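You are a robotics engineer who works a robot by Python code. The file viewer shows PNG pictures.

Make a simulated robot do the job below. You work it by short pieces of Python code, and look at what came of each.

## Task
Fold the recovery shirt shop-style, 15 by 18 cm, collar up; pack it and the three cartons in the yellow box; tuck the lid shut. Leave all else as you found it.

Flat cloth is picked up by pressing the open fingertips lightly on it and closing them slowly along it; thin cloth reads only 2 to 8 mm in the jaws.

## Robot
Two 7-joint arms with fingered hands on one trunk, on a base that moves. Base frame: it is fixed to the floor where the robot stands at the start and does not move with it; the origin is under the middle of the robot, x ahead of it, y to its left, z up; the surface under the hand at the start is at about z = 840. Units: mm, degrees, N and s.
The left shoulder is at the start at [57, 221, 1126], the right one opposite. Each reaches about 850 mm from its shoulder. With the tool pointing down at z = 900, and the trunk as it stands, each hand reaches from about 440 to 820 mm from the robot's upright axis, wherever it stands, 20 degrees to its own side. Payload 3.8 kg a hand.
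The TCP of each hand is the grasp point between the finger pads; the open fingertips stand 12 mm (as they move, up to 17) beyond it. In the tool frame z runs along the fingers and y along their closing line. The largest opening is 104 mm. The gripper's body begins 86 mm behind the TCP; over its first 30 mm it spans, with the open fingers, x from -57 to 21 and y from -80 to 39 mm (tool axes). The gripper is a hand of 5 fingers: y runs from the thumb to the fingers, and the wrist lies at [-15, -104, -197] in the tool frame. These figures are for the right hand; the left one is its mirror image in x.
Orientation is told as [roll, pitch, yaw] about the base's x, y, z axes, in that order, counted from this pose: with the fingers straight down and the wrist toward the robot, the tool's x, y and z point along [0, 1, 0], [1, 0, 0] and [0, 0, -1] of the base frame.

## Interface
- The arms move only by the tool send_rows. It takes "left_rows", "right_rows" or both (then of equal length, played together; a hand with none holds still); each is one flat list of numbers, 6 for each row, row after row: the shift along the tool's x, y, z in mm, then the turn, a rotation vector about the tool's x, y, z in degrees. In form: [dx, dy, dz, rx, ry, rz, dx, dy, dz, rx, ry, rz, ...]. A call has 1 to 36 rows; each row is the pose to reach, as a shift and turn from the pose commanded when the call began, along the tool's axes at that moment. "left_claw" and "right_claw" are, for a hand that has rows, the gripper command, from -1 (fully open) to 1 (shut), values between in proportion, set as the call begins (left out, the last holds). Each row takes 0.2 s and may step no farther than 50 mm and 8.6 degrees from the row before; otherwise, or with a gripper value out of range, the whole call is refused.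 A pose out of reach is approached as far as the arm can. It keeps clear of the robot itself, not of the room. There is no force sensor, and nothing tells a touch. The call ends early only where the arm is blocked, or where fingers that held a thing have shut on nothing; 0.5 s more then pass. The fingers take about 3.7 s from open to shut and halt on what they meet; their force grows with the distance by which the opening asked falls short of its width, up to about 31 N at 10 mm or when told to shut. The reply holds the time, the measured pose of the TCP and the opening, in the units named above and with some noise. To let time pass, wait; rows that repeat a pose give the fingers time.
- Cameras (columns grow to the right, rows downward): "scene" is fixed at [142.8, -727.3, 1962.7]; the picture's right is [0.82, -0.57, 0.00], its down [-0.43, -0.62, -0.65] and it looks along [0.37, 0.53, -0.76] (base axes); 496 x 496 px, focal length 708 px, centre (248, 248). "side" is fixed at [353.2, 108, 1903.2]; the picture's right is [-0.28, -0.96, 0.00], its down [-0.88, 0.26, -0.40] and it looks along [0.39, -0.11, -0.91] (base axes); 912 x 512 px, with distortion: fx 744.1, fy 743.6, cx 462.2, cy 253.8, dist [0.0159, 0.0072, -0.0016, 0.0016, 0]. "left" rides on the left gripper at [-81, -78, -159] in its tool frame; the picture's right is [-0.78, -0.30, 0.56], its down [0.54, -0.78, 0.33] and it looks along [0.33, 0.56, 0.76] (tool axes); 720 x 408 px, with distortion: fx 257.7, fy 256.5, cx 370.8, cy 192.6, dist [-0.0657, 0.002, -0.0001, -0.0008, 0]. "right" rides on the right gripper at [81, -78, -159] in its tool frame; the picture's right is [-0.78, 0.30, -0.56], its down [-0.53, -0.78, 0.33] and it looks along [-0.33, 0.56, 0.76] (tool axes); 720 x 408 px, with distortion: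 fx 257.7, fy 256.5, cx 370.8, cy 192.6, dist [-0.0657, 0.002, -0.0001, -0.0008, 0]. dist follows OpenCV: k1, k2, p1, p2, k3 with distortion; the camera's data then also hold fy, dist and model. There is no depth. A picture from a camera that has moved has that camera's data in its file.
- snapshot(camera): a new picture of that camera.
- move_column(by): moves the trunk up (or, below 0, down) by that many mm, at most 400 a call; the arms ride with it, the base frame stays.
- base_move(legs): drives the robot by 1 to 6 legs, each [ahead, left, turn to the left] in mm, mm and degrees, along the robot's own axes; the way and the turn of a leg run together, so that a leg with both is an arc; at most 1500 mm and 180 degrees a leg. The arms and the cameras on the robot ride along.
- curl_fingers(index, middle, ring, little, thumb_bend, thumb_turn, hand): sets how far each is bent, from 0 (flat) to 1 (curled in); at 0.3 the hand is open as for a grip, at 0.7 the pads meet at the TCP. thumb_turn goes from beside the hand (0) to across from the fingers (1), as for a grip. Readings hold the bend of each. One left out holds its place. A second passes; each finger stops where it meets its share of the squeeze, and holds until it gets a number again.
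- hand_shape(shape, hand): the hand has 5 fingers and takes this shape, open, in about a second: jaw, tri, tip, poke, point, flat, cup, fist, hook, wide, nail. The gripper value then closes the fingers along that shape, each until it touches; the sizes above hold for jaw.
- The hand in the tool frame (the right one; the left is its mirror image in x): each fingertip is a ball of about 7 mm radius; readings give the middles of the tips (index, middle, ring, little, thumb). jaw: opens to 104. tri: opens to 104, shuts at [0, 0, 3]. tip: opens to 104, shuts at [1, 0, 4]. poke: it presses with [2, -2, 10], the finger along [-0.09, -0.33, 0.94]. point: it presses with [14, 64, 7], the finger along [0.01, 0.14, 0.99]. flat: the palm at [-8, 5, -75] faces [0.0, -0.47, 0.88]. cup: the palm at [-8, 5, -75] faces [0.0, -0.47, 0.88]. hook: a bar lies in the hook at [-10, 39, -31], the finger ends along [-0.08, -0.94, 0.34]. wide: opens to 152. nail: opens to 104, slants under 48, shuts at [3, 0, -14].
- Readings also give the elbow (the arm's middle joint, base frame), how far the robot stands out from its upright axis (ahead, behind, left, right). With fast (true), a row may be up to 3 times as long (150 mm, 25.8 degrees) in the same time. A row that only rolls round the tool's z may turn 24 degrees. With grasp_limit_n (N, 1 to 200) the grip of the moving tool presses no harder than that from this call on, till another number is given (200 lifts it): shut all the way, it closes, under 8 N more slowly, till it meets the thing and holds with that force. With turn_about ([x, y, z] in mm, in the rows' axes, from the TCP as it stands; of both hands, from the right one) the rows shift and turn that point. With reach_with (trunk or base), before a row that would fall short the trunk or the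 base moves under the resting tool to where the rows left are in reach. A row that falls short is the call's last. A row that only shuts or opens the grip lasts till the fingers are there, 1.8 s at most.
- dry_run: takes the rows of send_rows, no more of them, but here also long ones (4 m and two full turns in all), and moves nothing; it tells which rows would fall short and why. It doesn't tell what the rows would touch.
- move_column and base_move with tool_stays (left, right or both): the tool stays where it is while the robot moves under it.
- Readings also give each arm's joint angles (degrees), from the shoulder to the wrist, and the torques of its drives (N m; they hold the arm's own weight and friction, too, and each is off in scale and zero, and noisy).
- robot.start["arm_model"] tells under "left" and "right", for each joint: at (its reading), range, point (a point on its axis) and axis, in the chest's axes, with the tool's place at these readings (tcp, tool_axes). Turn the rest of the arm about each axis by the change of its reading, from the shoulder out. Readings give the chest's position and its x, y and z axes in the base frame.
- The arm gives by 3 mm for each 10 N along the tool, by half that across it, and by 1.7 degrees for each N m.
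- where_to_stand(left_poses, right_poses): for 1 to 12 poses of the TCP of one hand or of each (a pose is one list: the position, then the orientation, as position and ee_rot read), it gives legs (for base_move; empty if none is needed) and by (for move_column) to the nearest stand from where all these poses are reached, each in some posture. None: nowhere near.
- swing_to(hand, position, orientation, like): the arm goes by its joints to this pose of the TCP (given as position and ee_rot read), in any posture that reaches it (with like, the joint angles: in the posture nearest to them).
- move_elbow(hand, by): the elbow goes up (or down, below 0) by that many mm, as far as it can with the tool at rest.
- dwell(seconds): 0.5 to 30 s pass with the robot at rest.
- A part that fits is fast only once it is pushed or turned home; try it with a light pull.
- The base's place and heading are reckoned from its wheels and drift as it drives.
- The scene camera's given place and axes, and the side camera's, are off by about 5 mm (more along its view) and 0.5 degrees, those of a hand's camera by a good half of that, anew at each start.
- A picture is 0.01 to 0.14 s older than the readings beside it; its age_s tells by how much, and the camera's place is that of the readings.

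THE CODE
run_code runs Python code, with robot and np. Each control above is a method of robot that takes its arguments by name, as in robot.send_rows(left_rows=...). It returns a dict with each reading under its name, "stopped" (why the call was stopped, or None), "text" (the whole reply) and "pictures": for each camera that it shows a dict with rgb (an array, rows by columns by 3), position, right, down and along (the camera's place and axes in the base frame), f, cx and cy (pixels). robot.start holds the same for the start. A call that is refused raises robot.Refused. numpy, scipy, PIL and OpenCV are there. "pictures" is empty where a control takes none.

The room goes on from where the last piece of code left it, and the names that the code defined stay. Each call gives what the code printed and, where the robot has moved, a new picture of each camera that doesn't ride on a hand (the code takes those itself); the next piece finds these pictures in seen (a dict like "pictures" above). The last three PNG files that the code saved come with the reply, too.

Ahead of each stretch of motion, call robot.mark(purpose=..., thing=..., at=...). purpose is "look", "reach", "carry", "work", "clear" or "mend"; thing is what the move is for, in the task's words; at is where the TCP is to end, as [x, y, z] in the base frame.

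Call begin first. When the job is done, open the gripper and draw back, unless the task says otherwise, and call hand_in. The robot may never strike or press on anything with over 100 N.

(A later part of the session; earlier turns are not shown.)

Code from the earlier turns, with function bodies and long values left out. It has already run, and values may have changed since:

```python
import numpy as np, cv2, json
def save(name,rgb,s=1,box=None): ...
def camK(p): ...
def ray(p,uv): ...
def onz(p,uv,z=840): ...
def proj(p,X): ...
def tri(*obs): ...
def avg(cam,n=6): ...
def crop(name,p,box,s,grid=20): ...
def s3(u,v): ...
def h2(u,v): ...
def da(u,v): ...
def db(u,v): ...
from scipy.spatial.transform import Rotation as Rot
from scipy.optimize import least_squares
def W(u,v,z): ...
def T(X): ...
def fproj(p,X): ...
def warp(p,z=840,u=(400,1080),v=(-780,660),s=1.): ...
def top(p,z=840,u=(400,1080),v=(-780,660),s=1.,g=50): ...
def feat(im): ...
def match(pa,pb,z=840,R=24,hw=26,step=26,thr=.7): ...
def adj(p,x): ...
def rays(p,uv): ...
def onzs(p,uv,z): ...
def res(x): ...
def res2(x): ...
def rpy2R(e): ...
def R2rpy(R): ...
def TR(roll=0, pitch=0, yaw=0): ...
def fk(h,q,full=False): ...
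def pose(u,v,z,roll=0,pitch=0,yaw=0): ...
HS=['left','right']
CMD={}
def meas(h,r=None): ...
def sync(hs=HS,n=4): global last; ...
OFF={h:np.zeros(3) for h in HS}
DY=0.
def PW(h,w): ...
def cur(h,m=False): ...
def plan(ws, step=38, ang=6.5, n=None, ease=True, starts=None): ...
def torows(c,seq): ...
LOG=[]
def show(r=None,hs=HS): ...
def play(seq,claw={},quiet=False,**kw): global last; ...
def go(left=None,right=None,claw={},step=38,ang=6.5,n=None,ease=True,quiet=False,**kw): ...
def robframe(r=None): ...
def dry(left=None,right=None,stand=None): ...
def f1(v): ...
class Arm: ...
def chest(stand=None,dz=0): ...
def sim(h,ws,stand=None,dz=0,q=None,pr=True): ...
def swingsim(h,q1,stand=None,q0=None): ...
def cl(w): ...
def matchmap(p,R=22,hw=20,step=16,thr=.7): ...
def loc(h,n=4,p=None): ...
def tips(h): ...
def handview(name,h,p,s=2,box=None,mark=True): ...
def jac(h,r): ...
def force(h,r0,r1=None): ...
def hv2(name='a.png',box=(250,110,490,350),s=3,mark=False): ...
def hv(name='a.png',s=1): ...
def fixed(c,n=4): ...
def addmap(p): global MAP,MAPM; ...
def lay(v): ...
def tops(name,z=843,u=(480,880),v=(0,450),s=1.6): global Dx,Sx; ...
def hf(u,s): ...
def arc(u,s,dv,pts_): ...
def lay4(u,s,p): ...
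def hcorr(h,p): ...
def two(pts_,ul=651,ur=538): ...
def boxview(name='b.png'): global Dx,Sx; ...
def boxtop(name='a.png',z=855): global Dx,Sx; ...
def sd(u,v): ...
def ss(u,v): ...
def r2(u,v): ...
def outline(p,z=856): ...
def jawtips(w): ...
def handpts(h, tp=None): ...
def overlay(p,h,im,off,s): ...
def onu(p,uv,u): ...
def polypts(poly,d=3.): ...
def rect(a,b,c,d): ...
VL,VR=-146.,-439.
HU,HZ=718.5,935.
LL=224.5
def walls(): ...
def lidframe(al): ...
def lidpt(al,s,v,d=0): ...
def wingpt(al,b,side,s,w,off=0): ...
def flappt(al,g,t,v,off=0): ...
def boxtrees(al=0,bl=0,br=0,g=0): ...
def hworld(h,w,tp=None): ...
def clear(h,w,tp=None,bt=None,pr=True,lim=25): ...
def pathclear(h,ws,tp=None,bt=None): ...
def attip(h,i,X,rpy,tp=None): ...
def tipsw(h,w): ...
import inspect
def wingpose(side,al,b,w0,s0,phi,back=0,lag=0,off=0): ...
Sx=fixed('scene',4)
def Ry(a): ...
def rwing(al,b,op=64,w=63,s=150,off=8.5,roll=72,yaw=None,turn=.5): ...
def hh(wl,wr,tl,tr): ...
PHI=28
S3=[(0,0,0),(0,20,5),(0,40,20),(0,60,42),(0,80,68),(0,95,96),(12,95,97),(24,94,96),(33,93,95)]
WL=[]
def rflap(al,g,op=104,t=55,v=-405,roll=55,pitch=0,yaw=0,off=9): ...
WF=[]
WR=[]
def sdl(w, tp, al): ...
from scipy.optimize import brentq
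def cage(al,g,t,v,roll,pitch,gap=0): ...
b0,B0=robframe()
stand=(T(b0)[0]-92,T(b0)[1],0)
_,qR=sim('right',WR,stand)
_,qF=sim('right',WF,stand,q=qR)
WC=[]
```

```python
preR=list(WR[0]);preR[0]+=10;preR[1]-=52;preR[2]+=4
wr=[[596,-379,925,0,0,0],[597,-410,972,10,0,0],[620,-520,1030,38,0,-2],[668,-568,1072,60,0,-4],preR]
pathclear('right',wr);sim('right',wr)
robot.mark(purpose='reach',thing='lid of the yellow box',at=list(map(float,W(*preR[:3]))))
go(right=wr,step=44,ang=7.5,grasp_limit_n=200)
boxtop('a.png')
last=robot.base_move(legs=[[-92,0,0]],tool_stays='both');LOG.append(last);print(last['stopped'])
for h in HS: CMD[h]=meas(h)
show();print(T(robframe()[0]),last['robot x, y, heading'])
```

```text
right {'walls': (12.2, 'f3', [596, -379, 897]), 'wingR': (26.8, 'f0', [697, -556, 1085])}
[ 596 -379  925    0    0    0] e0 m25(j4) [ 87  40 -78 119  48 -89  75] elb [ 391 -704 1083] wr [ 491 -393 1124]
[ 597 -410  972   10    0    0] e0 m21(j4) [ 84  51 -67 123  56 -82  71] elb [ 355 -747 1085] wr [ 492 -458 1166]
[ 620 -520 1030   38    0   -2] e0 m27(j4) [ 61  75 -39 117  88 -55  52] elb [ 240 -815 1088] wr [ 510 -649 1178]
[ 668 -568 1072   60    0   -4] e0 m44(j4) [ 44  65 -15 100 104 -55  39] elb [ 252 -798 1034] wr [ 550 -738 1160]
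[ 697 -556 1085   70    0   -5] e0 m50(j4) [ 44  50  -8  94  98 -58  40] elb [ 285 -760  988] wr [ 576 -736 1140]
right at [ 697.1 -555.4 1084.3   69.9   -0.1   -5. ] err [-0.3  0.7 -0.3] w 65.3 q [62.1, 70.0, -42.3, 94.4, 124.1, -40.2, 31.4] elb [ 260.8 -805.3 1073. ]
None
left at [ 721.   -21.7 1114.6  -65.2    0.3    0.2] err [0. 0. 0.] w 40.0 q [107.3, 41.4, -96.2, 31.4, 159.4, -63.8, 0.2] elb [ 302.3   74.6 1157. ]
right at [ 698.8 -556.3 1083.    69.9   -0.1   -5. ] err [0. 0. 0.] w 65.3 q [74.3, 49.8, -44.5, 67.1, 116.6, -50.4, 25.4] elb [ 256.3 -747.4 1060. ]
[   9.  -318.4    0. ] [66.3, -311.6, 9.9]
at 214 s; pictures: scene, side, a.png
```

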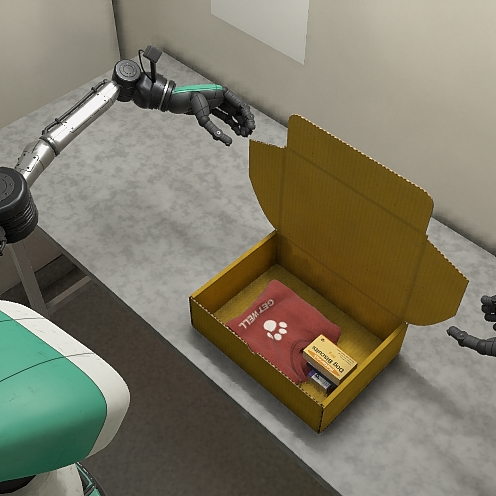

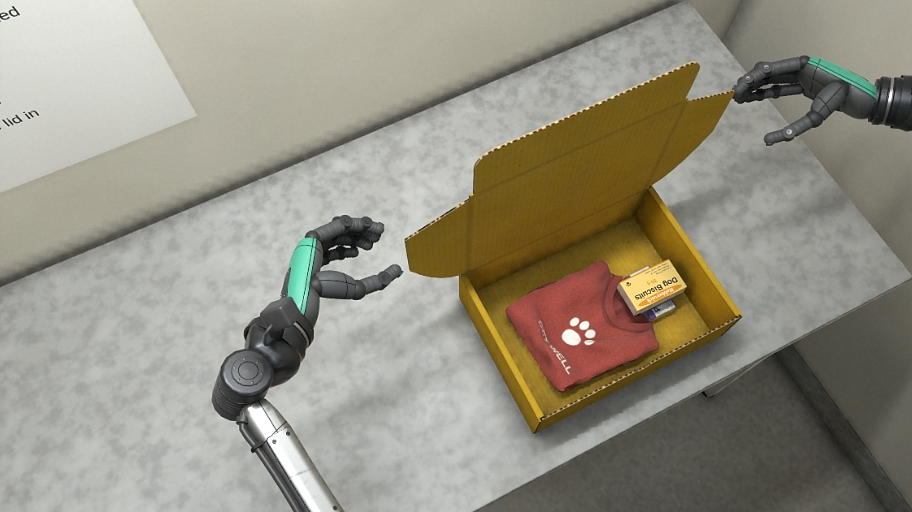

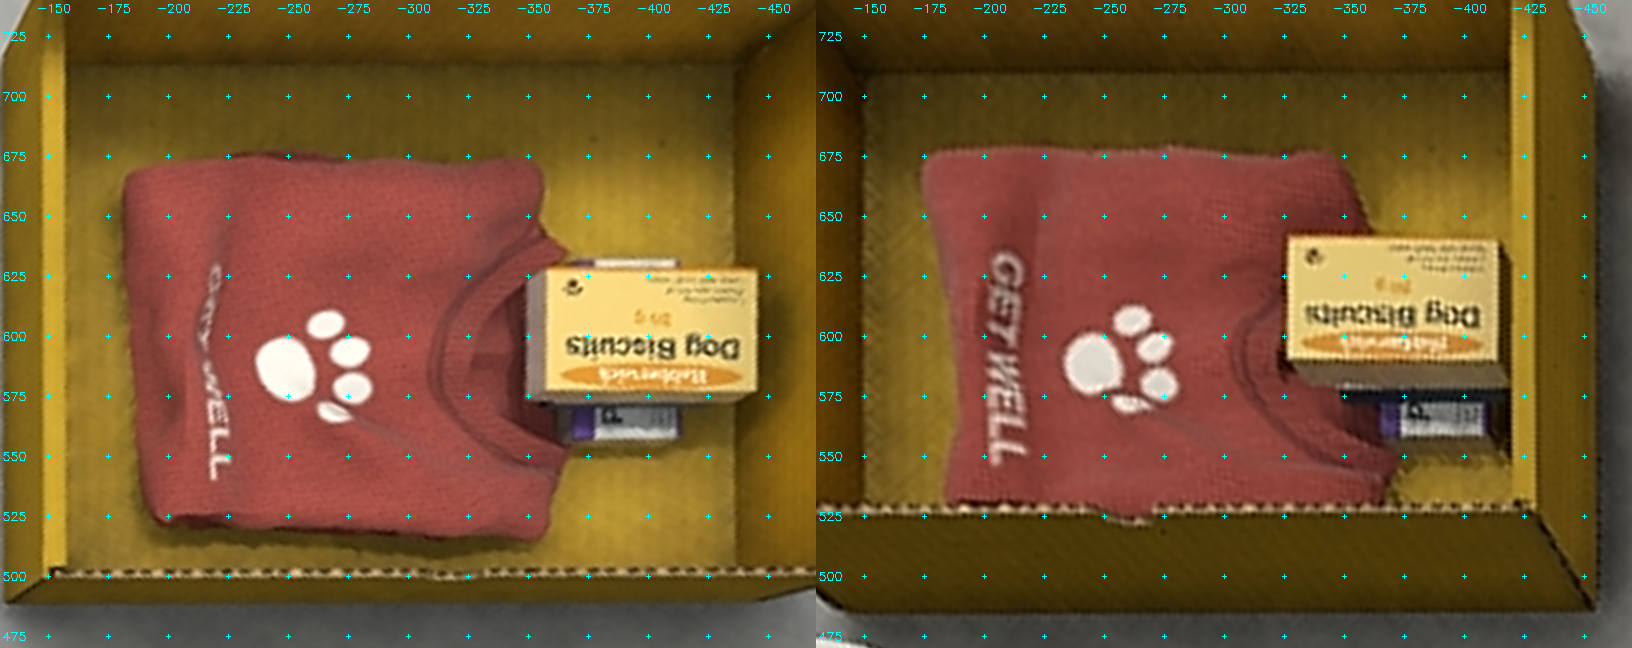

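```python
def boxlines(al=0,bl=0,br=0,g=0):
    L=[];a=lambda x:np.array(x,float)
    wo=a([(0,2.5),(12,2.5),(34,18),(55,44),(71,72),(84,100),(84,188),(0,217)])
    L.append(wingpt(al,bl,1,wo[:,1],wo[:,0]));L.append(wingpt(al,br,-1,wo[:,1],wo[:,0]))
    L.append(lidpt(al,a([0,LL,LL,0,0]),a([VL,VL,VR,VR,VL]),a([0]*5)))
    L.append(flappt(al,g,a([0,77,77,0]),a([-150,-150,-435,-435])))
    L.append(a([(720,-135,935.5),(490,-135,935.5),(490,-450,935.5),(720,-450,935.5)]))
    L.append(a([(717,-142,935.5),(494,-142,935.5),(494,-443,935.5),(717,-443,935.5)]))
    L.append(a([(490,-135,935.5),(490,-135,840),(490,-450,840),(490,-450,935.5)]))
    return L
def overlay(p,st=(0,0,0,0),s=3,box=None,hs=HS,world=True,lines=True):
    im=cv2.resize(np.ascontiguousarray(p['rgb']).astype(np.uint8),None,fx=s,fy=s,interpolation=cv2.INTER_CUBIC)
    if lines:
      for l in boxlines(*st):
        for i in range(len(l)-1):
            for t in np.linspace(0,1,max(2,int(np.linalg.norm(l[i+1]-l[i])/8))):
                X=W(*(l[i]+(l[i+1]-l[i])*t))
                if (X-p['position'])@p['along']<20: continue
                uv=fproj(p,X)[0]
                if abs(uv).max()<3000: cv2.circle(im,(int((uv[0]+.5)*s),int((uv[1]+.5)*s)),1,(0,255,255),-1)
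    for h in hs:
        for t in tips(h):
            t=t-W(*OFF[h]) if world else t
            uv=fproj(p,t)[0];rr=7*p['f']/np.linalg.norm(t-p['position'])
            cv2.circle(im,(int((uv[0]+.5)*s),int((uv[1]+.5)*s)),int(rr*s),(255,0,255),1)
    return im if box is None else im[box[1]*s:box[3]*s,box[0]*s:box[2]*s]
Dx=fixed('side',5);Sx=fixed('scene',5)
Lq,dl=loc('left');Rq,dr=loc('right')
save('a.png',np.hstack([overlay(Dx,s=6,box=(330,195,450,300)),overlay(Dx,s=6,box=(690,50,810,155))]))
save('b.png',np.hstack([overlay(Sx,s=7,box=(195,85,300,190)),overlay(Sx,s=7,box=(400,250,496,355))]))
save('c.png',np.vstack([overlay(Lq,s=2,hs=[]),overlay(Rq,s=2,hs=[])]))
```

```text
left n 135 res 0.13 cam shift [-2.4 -8.5  2.7] rot [-0.28, 0.31, -1.44] tcp true-told [ -6.  -11.1   2.9]
right n 126 res 0.25 cam shift [-2.8 -1.6 -1.7] rot [-0.58, -0.16, -0.09] tcp true-told [-2.2 -3.1 -2.7]
at 214 s; pictures: a.png, b.png, c.png
```

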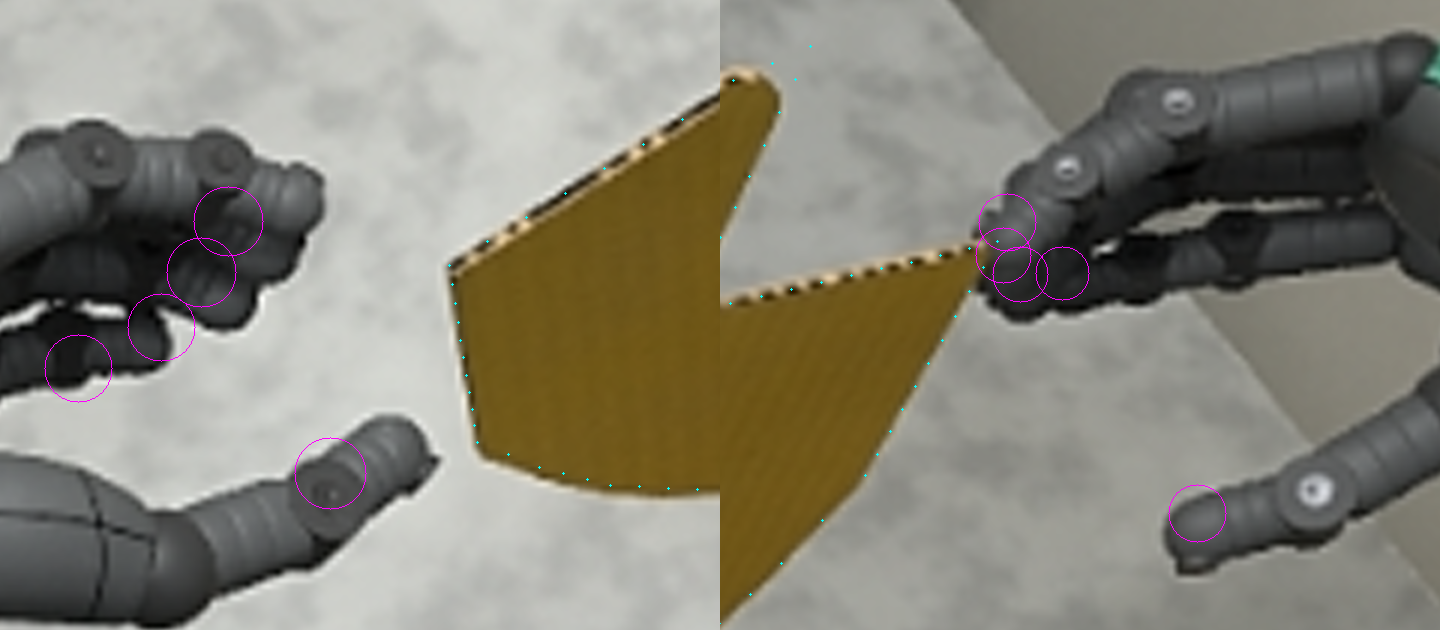

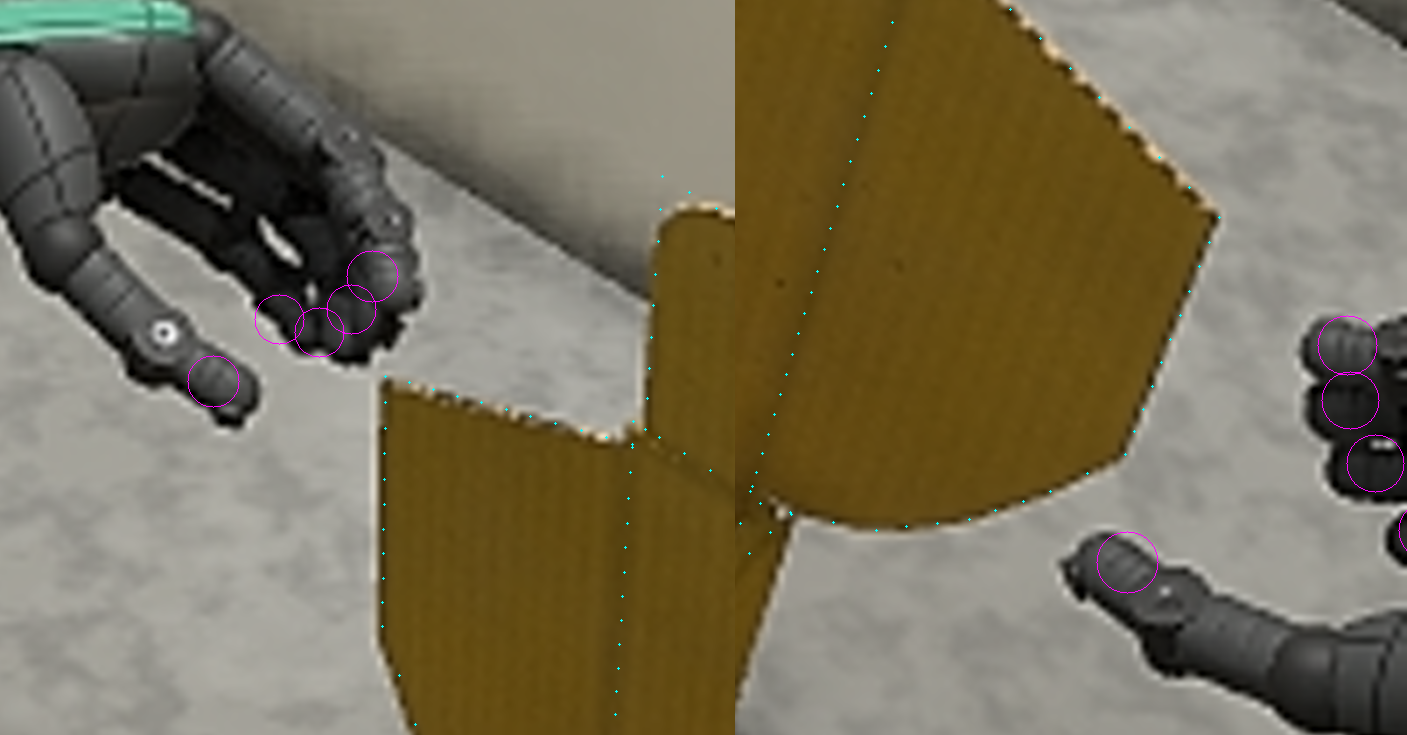

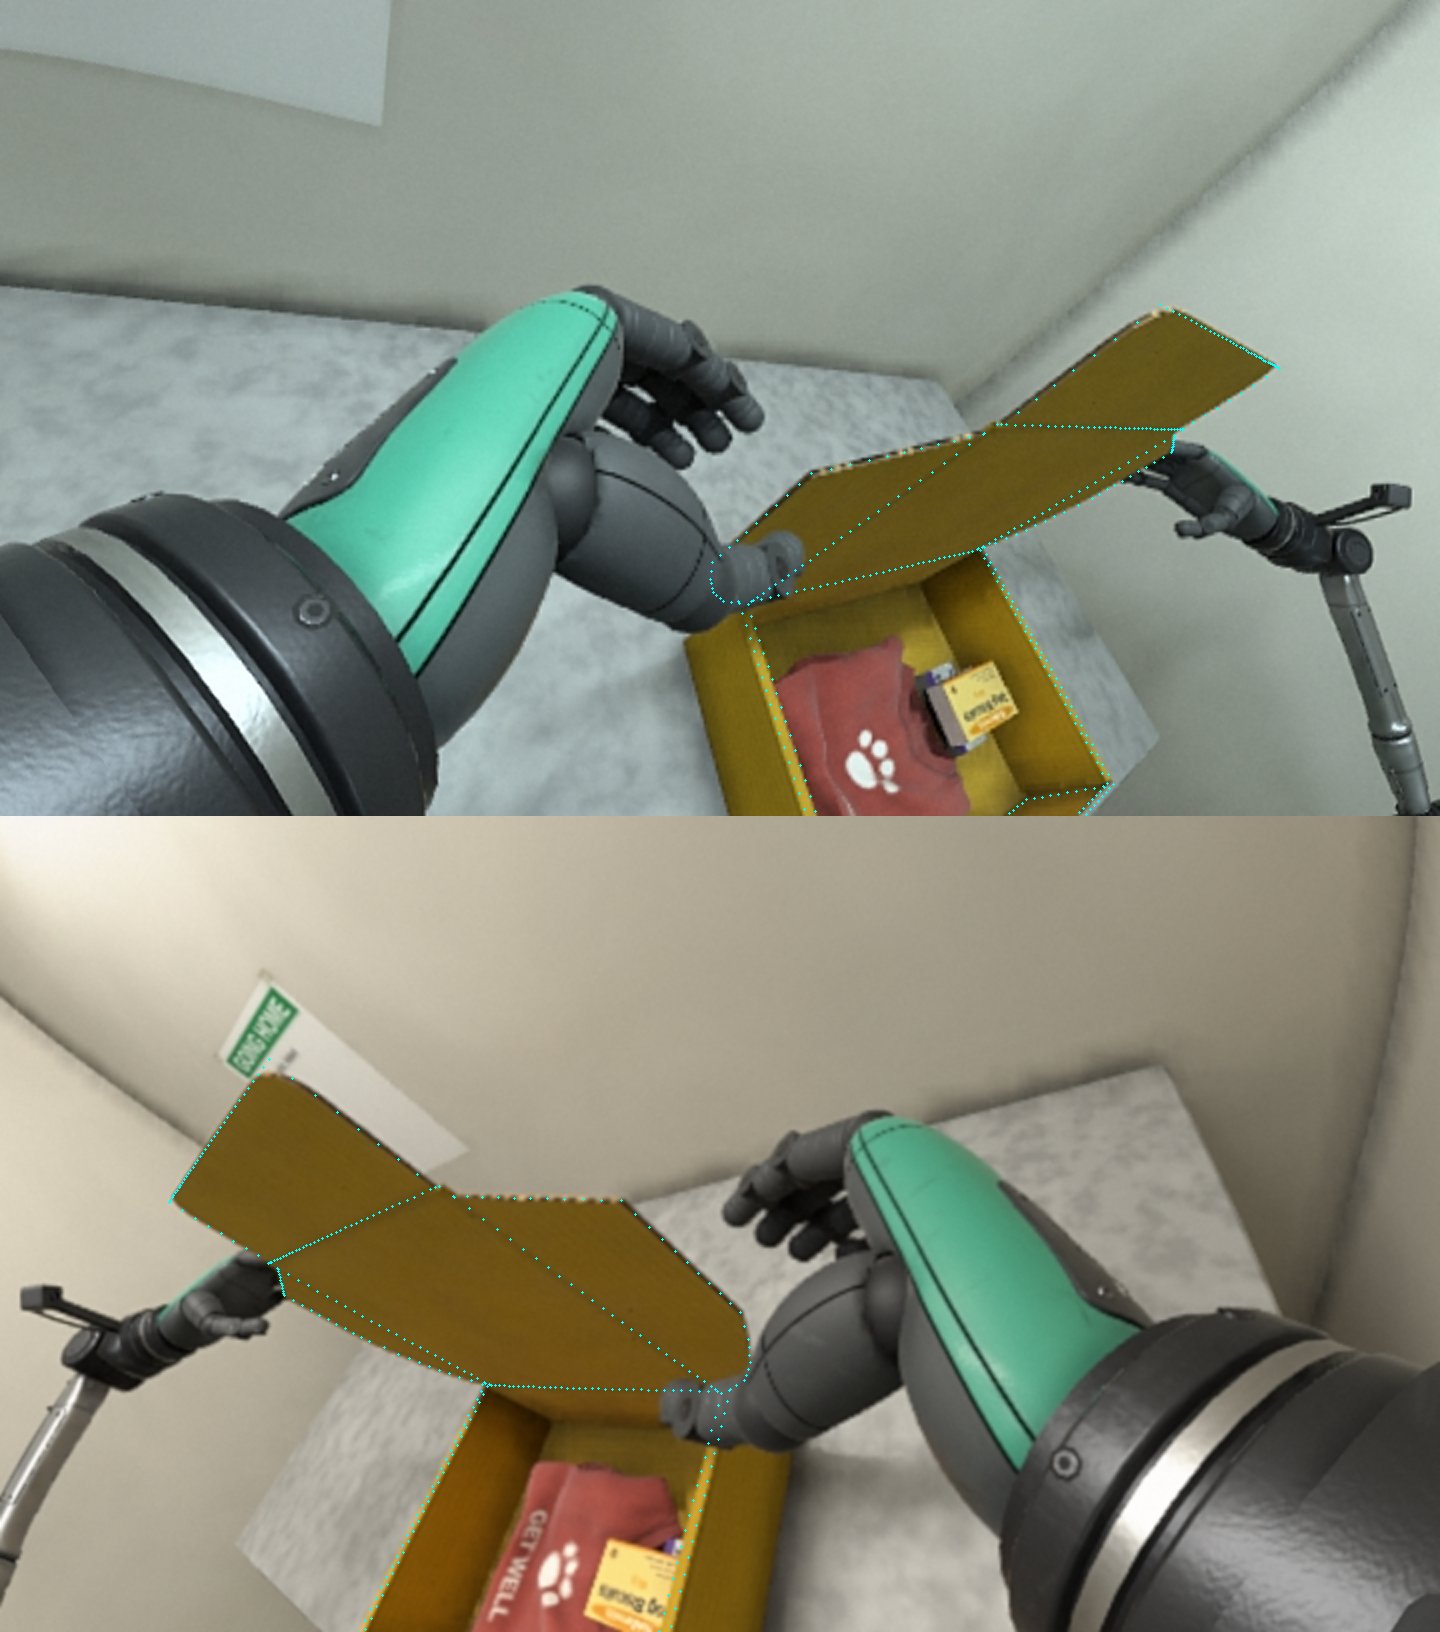

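```python
OFF['left']=np.array([6,11,-3.]);OFF['right']=np.array([2,3,2.5])
print(dry(left=WL,right=WR))
aR=list(WR[0]);aR[0]+=6
robot.mark(purpose='reach',thing='side wings of the lid',at=list(map(float,W(*WL[0][:3]))))
go(left=[wingpose(1,0,0,66,152,PHI,22),WL[0]],right=[[aR[0]+3,aR[1]-24,aR[2]+2]+aR[3:],aR],step=24)
Dx=fixed('side',4);Sx=fixed('scene',4)
Lq,dl=loc('left');Rq,dr=loc('right')
save('a.png',np.hstack([overlay(Dx,s=6,box=(350,195,470,300)),overlay(Dx,s=6,box=(670,50,790,155))]))
save('c.png',np.hstack([overlay(Lq,s=3,hs=[],box=(260,110,520,360)),overlay(Rq,s=3,hs=[],box=(220,110,480,360))]))
```

```text
every row is in reach
left fingertips at the last pose, as now bent (base frame): [[598.0, -3.0, 1030.0], [600.0, -3.0, 1013.0], [598.0, -4.0, 996.0], [586.0, -5.0, 979.0], [610.0, -57.0, 1025.0]]
right fingertips at the last pose, as now bent (base frame): [[654.0, -326.0, 1030.0], [655.0, -331.0, 1014.0], [658.0, -340.0, 1000.0], [663.0, -356.0, 990.0], [577.0, -343.0, 1024.0]]
left at [ 717.7  -80.  1087.6  -62.    -0.1    0.1] err [-0.8  0.   0.6] w 40.0 q [101.6, 45.8, -86.4, 47.4, 145.8, -53.7, 6.2] elb [ 290.4   92.3 1138. ]
right at [ 692.7 -503.5 1081.8   69.8   -0.1   -5. ] err [-0.7  0.6  1.2] w 65.3 q [74.2, 48.6, -47.8, 74.4, 111.3, -43.9, 33.6] elb [ 260.1 -743.3 1056. ]
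left n 281 res 0.25 cam shift [-4.2 -7.9  2. ] rot [-0.32, 0.28, -1.45] tcp true-told [ -7.5 -10.7   2.2]
right n 177 res 0.34 cam shift [-3.5 -2.  -3. ] rot [-0.51, -0.34, -0.08] tcp true-told [-2.5 -3.2 -3.5]
at 216 s; pictures: scene, side, a.png, c.png
```

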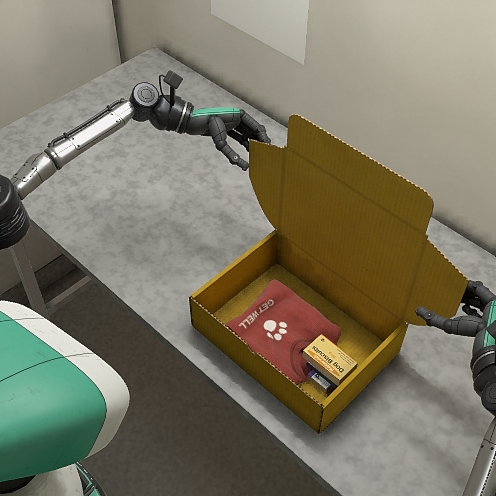

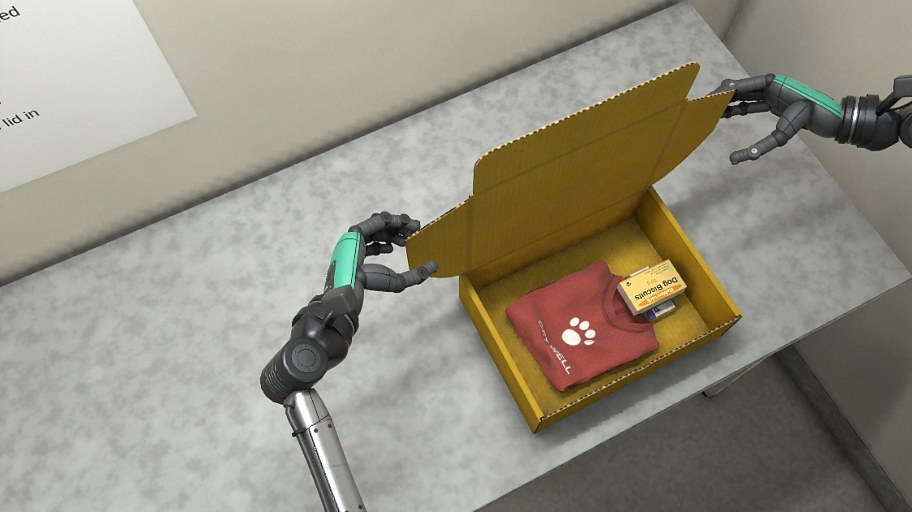

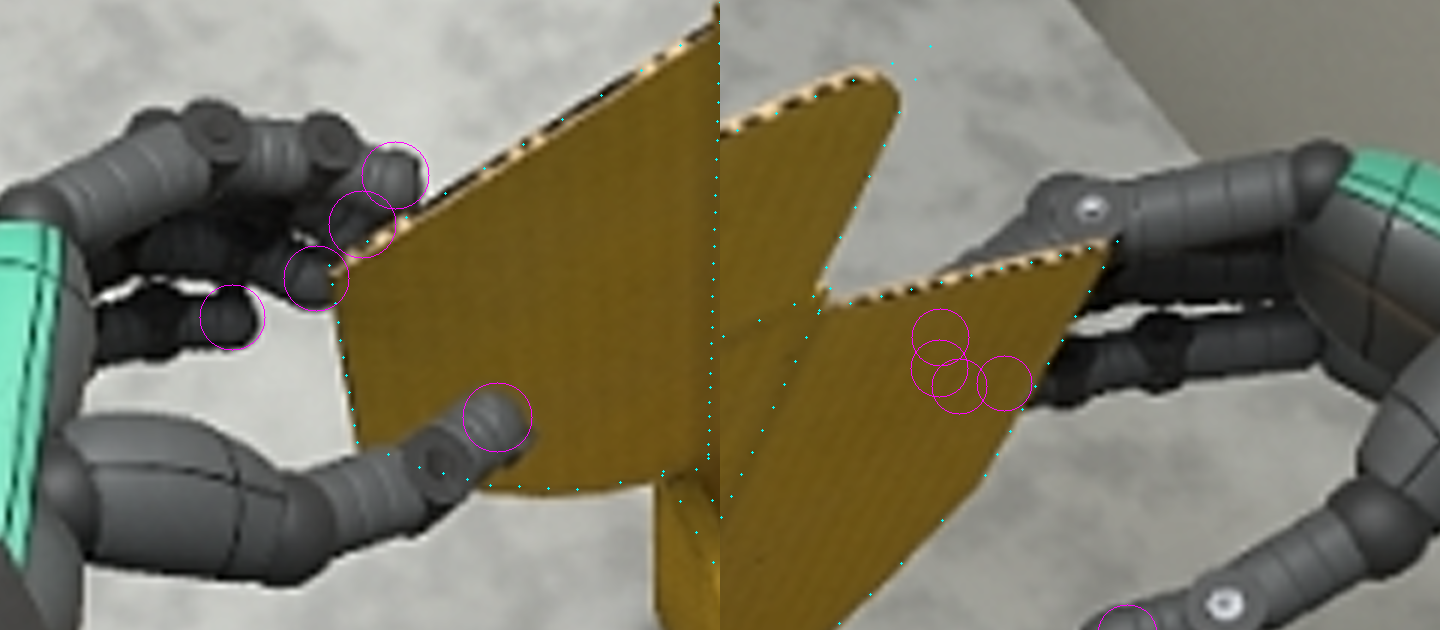

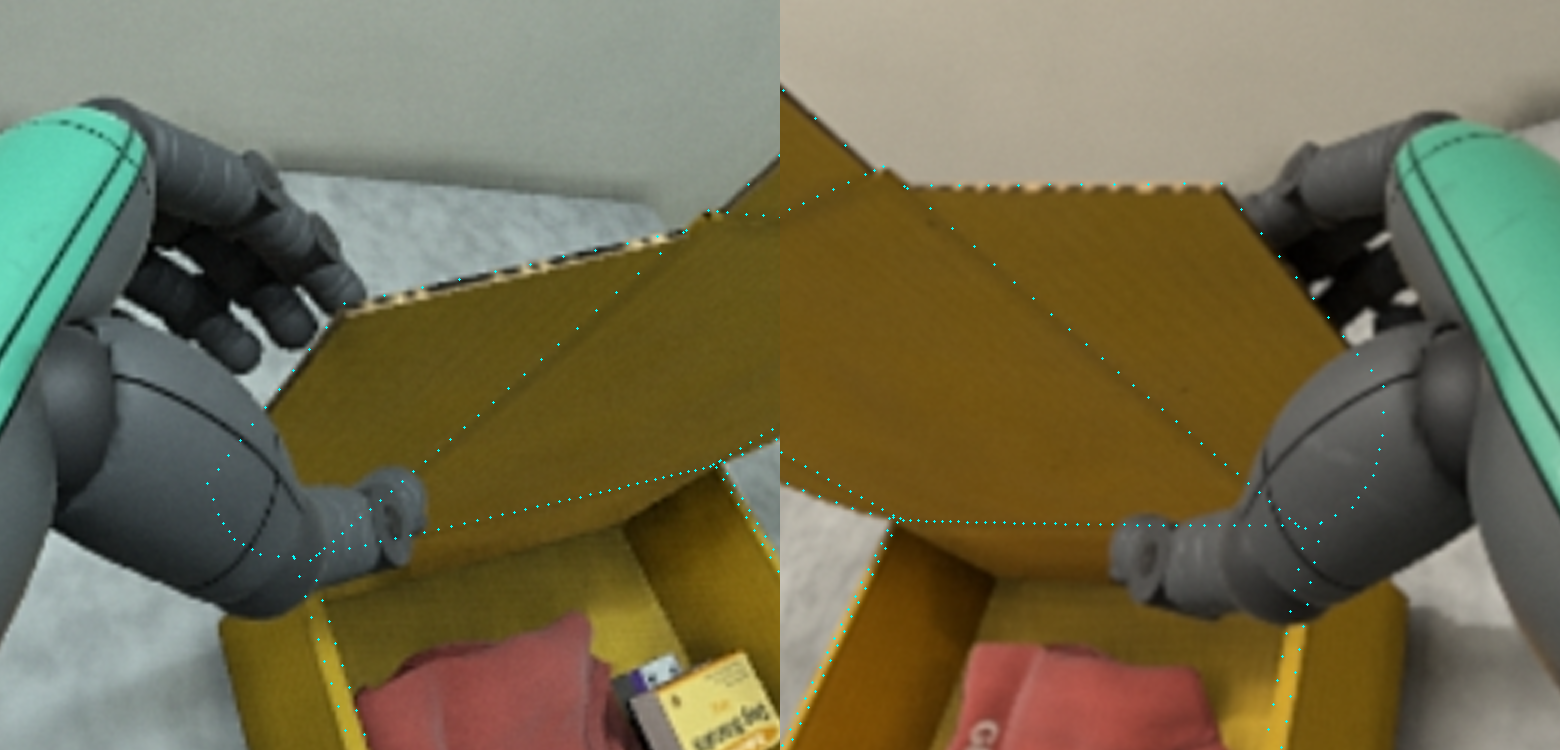

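```python
W0=62
gl=wingpose(1,0,0,W0,152,PHI);gl[0]+=1
go(left=[gl],claw={'left':1},n=1,grasp_limit_n=20)
print(last['left_fingertips'])
Dx=fixed('side',4);Lq,dl=loc('left')
save('a.png',np.hstack([overlay(Dx,s=6,box=(350,195,470,315)),overlay(Lq,s=3,hs=[],box=(260,110,520,350))]))
```

```text
left at [ 718.8  -84.2 1087.8  -62.    -0.1    0.1] err [-0.7 -0.2  0.8] w 24.0 q [101.5, 45.5, -86.4, 47.6, 145.6, -53.3, 6.6] elb [ 291.   91. 1138.]
[[-5.3, 18.0, 4.9], [10.9, 18.0, 3.8], [28.3, 17.7, 0.2], [41.9, 19.3, -12.9], [0.1, -20.2, 2.6]]
left n 318 res 0.23 cam shift [-4.2 -8.2  2.1] rot [-0.3, 0.28, -1.45] tcp true-told [ -7.5 -10.8   2.2]
at 217 s; pictures: scene, side, a.png
```

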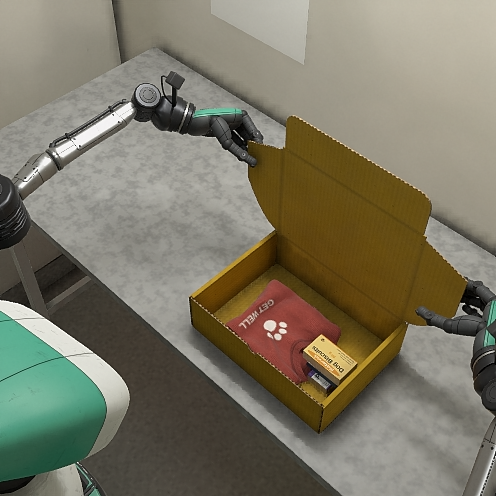

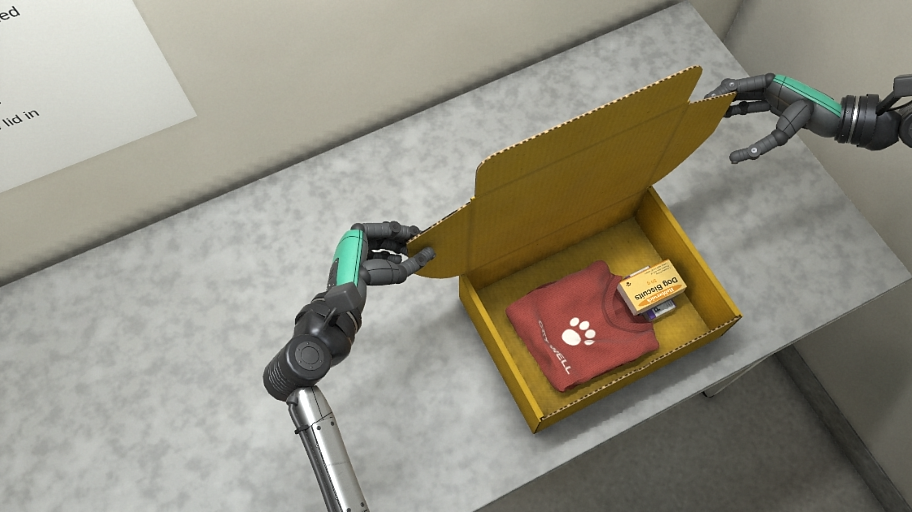

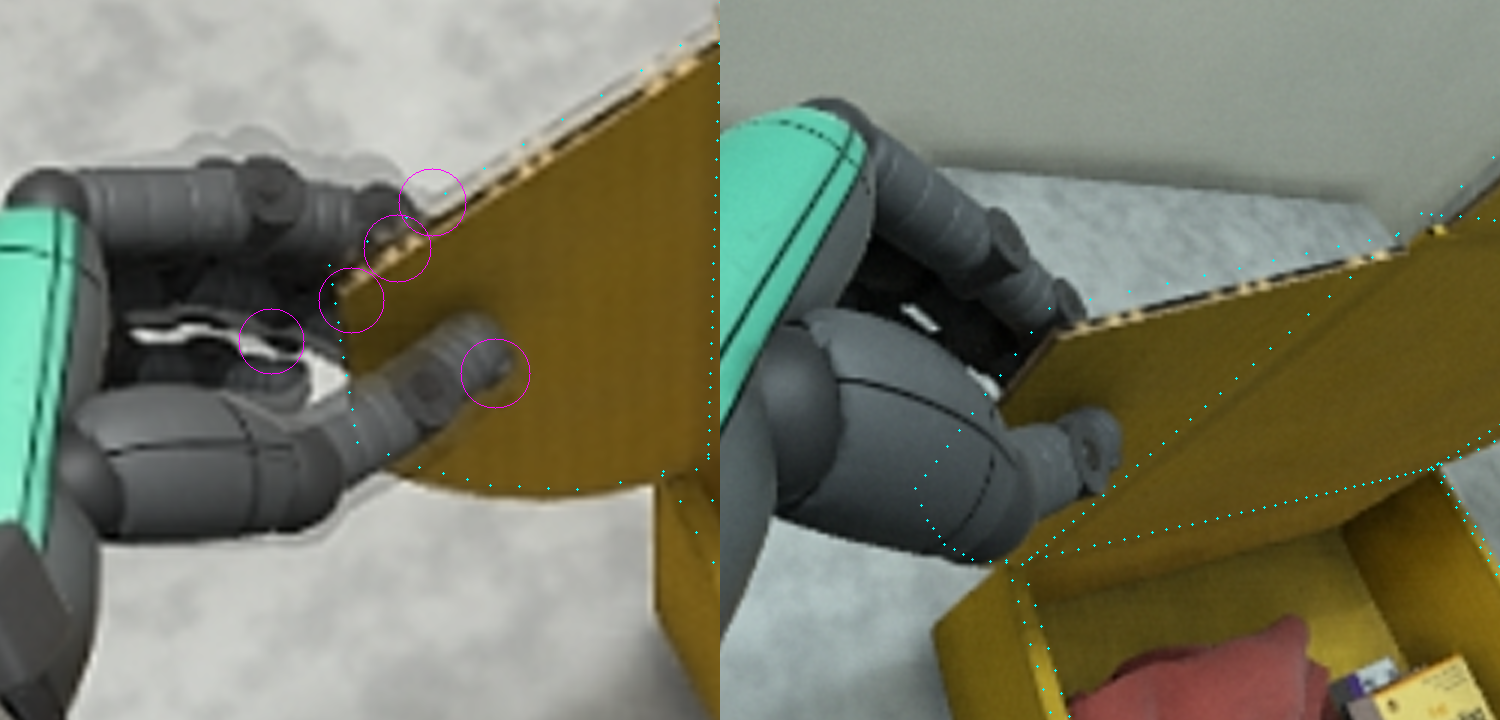

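```python
r=robot.snapshot(camera='left');print(r.get('left_grip_width'),r.get('left_fingertips'))
if 'left_fingertips' in r: last=r
OFF['left']=np.array([7.5,10.8,-3.])
def LW(al,b): return wingpose(1,al,b,W0,152,PHI)
def RW(al,b,**k): return rwing(al,b,yaw=np.interp(b,[0,95],[-5,0]),turn=0,roll=70,**k)
robot.mark(purpose='work',thing='side wings of the lid',at=list(map(float,W(*LW(0,95)[:3]))))
if r.get('left_grip_width',0)<8:
    S=[(0,12,0),(0,25,6),(0,38,16),(0,50,28)]
    r0=last
    go(left=[LW(a,b) for a,b,c in S],right=[RW(a,c) for a,b,c in S],ang=6)
    print(last['left_fingertips'],force('left',r0))
Dx=fixed('side',4);Sx=fixed('scene',4);Lq,dl=loc('left')
save('a.png',np.hstack([overlay(Dx,(0,50,28,0),s=2,box=(330,20,830,450)),overlay(Lq,(0,50,28,0),s=3,hs=[],box=(260,60,520,347))[:860]]))
```

```text
None None
left at [ 669.  -106.5 1089.1  -62.3   -0.6   49.5] err [-2.  -0.4  2.1] w 0.0 q [121.7, 62.9, -109.9, 109.3, 36.1, -47.1, 145.5] elb [ 216.1  151.8 1176.7]
right at [ 656.5 -501.2 1082.3   69.8   -0.3   -3.8] err [-0.4  0.6  1.7] w 63.8 q [70.2, 55.0, -46.4, 84.6, 112.2, -42.0, 36.6] elb [ 233.9 -764.9 1054.1]
[[-7.5, 0.4, 4.3], [12.1, 3.4, 3.9], [28.6, 6.0, 2.6], [43.2, 1.9, -11.8], [0.0, -9.3, 2.8]] [-23.    6.8   7.6]
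left n 662 res 0.21 cam shift [-3.2 -2.8 -1.3] rot [-0.1, 0.18, 0.3] tcp true-told [-3.6 -2.4 -1.7]
at 220 s; pictures: scene, side, a.png
```

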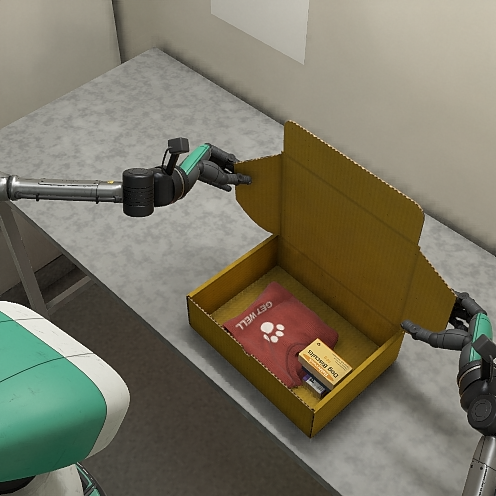

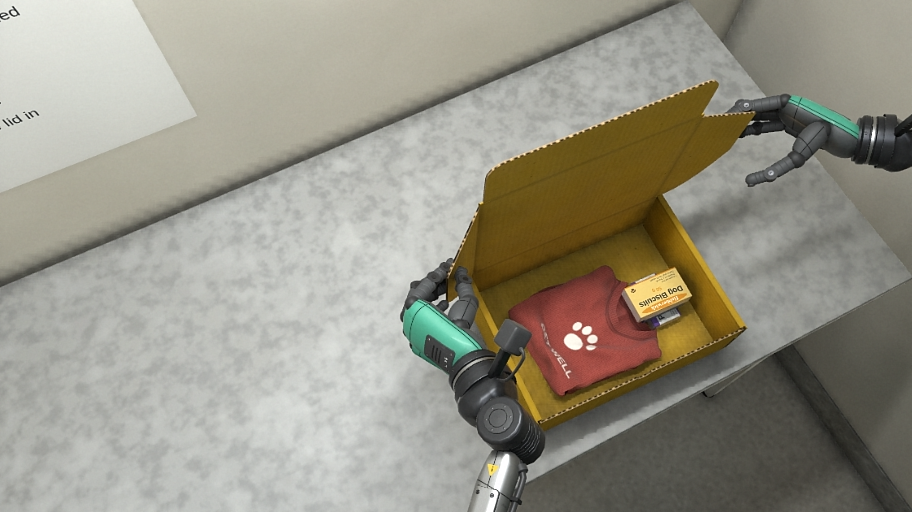

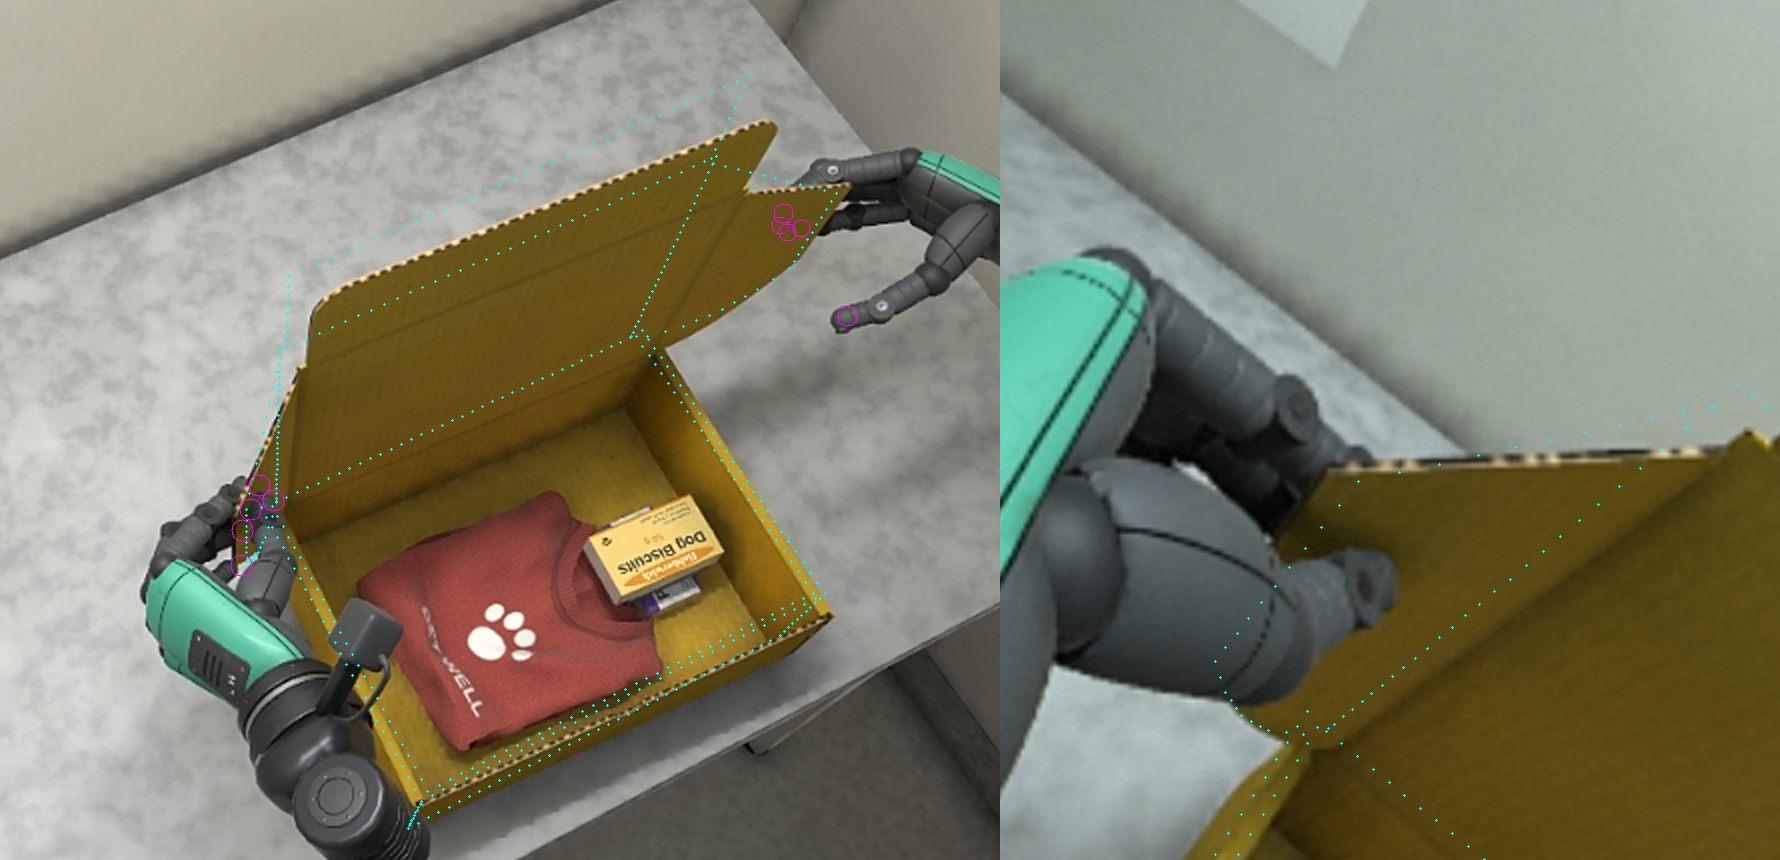

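```python
BC=np.array([605,-292.5,840.])
def bx(X,x):   # x: du,dv,yaw,pitch,roll,dz
    R=Rot.from_euler('zyx',[x[2],x[3],x[4]],degrees=True).as_matrix()
    return (np.array(X)-BC)@R.T+BC+[x[0],x[1],x[5]]
def boxsegs(y):
    L=boxlines(*y[6:10]);a=lambda x:np.array(x,float)
    L[3]=flappt(y[6],y[9],a([0,66,74,77,77,74,66,0]),a([-150,-150,-153,-161,-424,-432,-435,-435]))
    L.append(a([(490,-450,840),(720,-450,840),(720,-450,935.5)]));L.append(a([(490,-135,840),(720,-135,840),(720,-135,935.5)]))
    A=np.vstack([l[:-1] for l in L]);B=np.vstack([l[1:] for l in L]);return bx(A,y),bx(B,y)
def edgepts(p):
    im=cv2.GaussianBlur(np.ascontiguousarray(p['rgb']).astype(np.float32),(0,0),.7);R_,G_,B_=im[...,0],im[...,1],im[...,2]
    f=((G_-B_)/(G_+B_+12));m=((f>.25)&(R_>.95*G_)&(R_<1.75*G_)).astype(np.uint8)
    m=cv2.morphologyEx(m,cv2.MORPH_OPEN,np.ones((3,3),np.uint8))
    n,lab,st,_=cv2.connectedComponentsWithStats(m);m=np.isin(lab,[i for i in range(1,n) if st[i,4]>300]).astype(np.uint8)
    grey=((abs(R_-B_)<.28*G_)&(G_>70)&(abs(R_-G_)<.2*G_)).astype(np.uint8)
    e=cv2.Canny(cv2.GaussianBlur(np.ascontiguousarray(p['rgb'][...,2]).astype(np.uint8),(0,0),.8),30,70)>0
    e&=(cv2.dilate(m,np.ones((5,5),np.uint8))>0)&(cv2.dilate(grey,np.ones((5,5),np.uint8))>0)
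    return np.argwhere(e)[:,::-1].astype(float)
def rays(p,uv):
    K=np.array([[p['f'],0,p['cx']],[0,p.get('fy',p['f']),p['cy']],[0,0,1.]])
    return cv2.undistortPoints(uv[:,None],K,np.array(p.get('dist',[0]*5),float))[:,0]
def fitbox(cams,y0,free=range(10),pr=True):
    D_=[(p,rays(p,edgepts(p)[::2])) for p in cams];y=np.array(y0,float);free=list(free)
    Wm=np.array([W(1,0,0)-W(0,0,0),W(0,1,0)-W(0,0,0),[0,0,1.]])
    def res(y):
        A,B=boxsegs(y);A=A@Wm;B=B@Wm;o=[]
        for p,q in D_:
            M=np.array([p['right'],p['down'],p['along']]);a=(A-p['position'])@M.T;b=(B-p['position'])@M.T
            ok=(a[:,2]>15)&(b[:,2]>15);za=a[ok,2];zb=b[ok,2];a=a[ok,:2]/za[:,None];b=b[ok,:2]/zb[:,None];d=b-a
            t=np.clip(((q[:,None]-a)*d).sum(2)/((d*d).sum(1)+1e-12),0,1)
            o.append(np.linalg.norm(q[:,None]-a-t[...,None]*d,axis=2).min(1)*p['f'])
        return np.concatenate(o)
    for sc in (8,3,1.2):
        def f(z):
            yy=y.copy();yy[free]=z;r=res(yy)/sc
            return np.r_[r/np.sqrt(1+r*r),(yy-y0)/[50,50,20,2,2,1,60,60,60,60]*.5,yy[3:6]/[1,1,.5]*.7]
        y[free]=least_squares(f,y[free],diff_step=None,max_nfev=25).x
    r=res(y)
    if pr: print('box du dv yaw pitch roll dz',np.round(y[:6],1),'al bl br g',np.round(y[6:],1),'inl %.2f med %.2f'%((r<2).mean(),np.median(r)))
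    return y
def ov(p,y,s=2,box=None,hs=()):
    im=cv2.resize(np.ascontiguousarray(p['rgb']).astype(np.uint8),None,fx=s,fy=s,interpolation=cv2.INTER_CUBIC)
    for a,b in zip(*boxsegs(y)):
        for t in np.linspace(0,1,max(2,int(np.linalg.norm(b-a)/7))):
            X=W(*(a+(b-a)*t));v_=X-p['position']
            if v_@p['along']<.45*np.linalg.norm(v_): continue
            uv=fproj(p,X)[0];cv2.circle(im,(int((uv[0]+.5)*s),int((uv[1]+.5)*s)),1,(0,255,255),-1)
    return im if box is None else im[box[1]*s:box[3]*s,box[0]*s:box[2]*s]
def look(y0,free=range(10),hc=True):
    global Dx,Sx,Lq,Rq,dl,dr,Y
    Dx=fixed('side',4);Sx=fixed('scene',4);Lq,dl=loc('left');Rq,dr=loc('right')
    Y=fitbox([Dx,Sx]+([q for q,d in ((Lq,dl),(Rq,dr)) if d is not None] if hc else []),y0,free)
    save('a.png',np.hstack([ov(Dx,Y,2,(380,30,830,480)),ov(Sx,Y,3,(170,150,470,450))]))
    save('b.png',np.vstack([ov(Lq,Y,2),ov(Rq,Y,2)]))
    return Y
look([-8,0,-3.5,0,0,0,4,45,15,0]);
```

```text
Traceback (most recent call last):
  File "code110", line 51, in look
    Dx=fixed('side',4);Sx=fixed('scene',4);Lq,dl=loc('left');Rq,dr=loc('right')
                                                 ~~~^^^^^^^^
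  File "code11", line 32, in loc
    x=least_squares(f,x).x
      ~~~~~~~~~~~~~^^^^^
  File "code11", line 30, in f
    r=(onzs(adj(p,x),m[:,:2],840)-m[:,2:])[:,:2].ravel()/.7
       ~~~~^^^^^^^^^^^^^^^^^^^^^^
  File "code4", line 62, in onzs
    c,v=rays(p,uv);return c+v*((z-c[2])/v[:,2:3])
    ^^^
ValueError: too many values to unpack (expected 2)
at 220 s; pictures: none, as the robot has not moved
```

```python
import linecache,re
src=''.join(linecache.getlines('code4'))
m=re.search(r'def rays\(.*?(?=\ndef |\Z)',src,re.S)
exec(m.group(0))
s_=inspect.getsource(fitbox).replace('rays(p,edgepts','undist(p,edgepts');exec(s_)
look([-8,0,-3.5,0,0,0,4,45,15,0]);
```

```text
left n 667 res 0.20 cam shift [-3.2 -2.7 -1. ] rot [-0.12, 0.19, 0.29] tcp true-told [-3.6 -2.4 -1.4]
right n 173 res 0.27 cam shift [-2.  -2.4 -2.3] rot [-0.53, -0.26, -0.09] tcp true-told [-1.2 -3.7 -3. ]
box du dv yaw pitch roll dz [-10.    0.   -2.3   0.4   0.2   1.1] al bl br g [ 3.  42.5  8.2  0.1] inl 0.80 med 0.65
at 220 s; pictures: a.png, b.png
```

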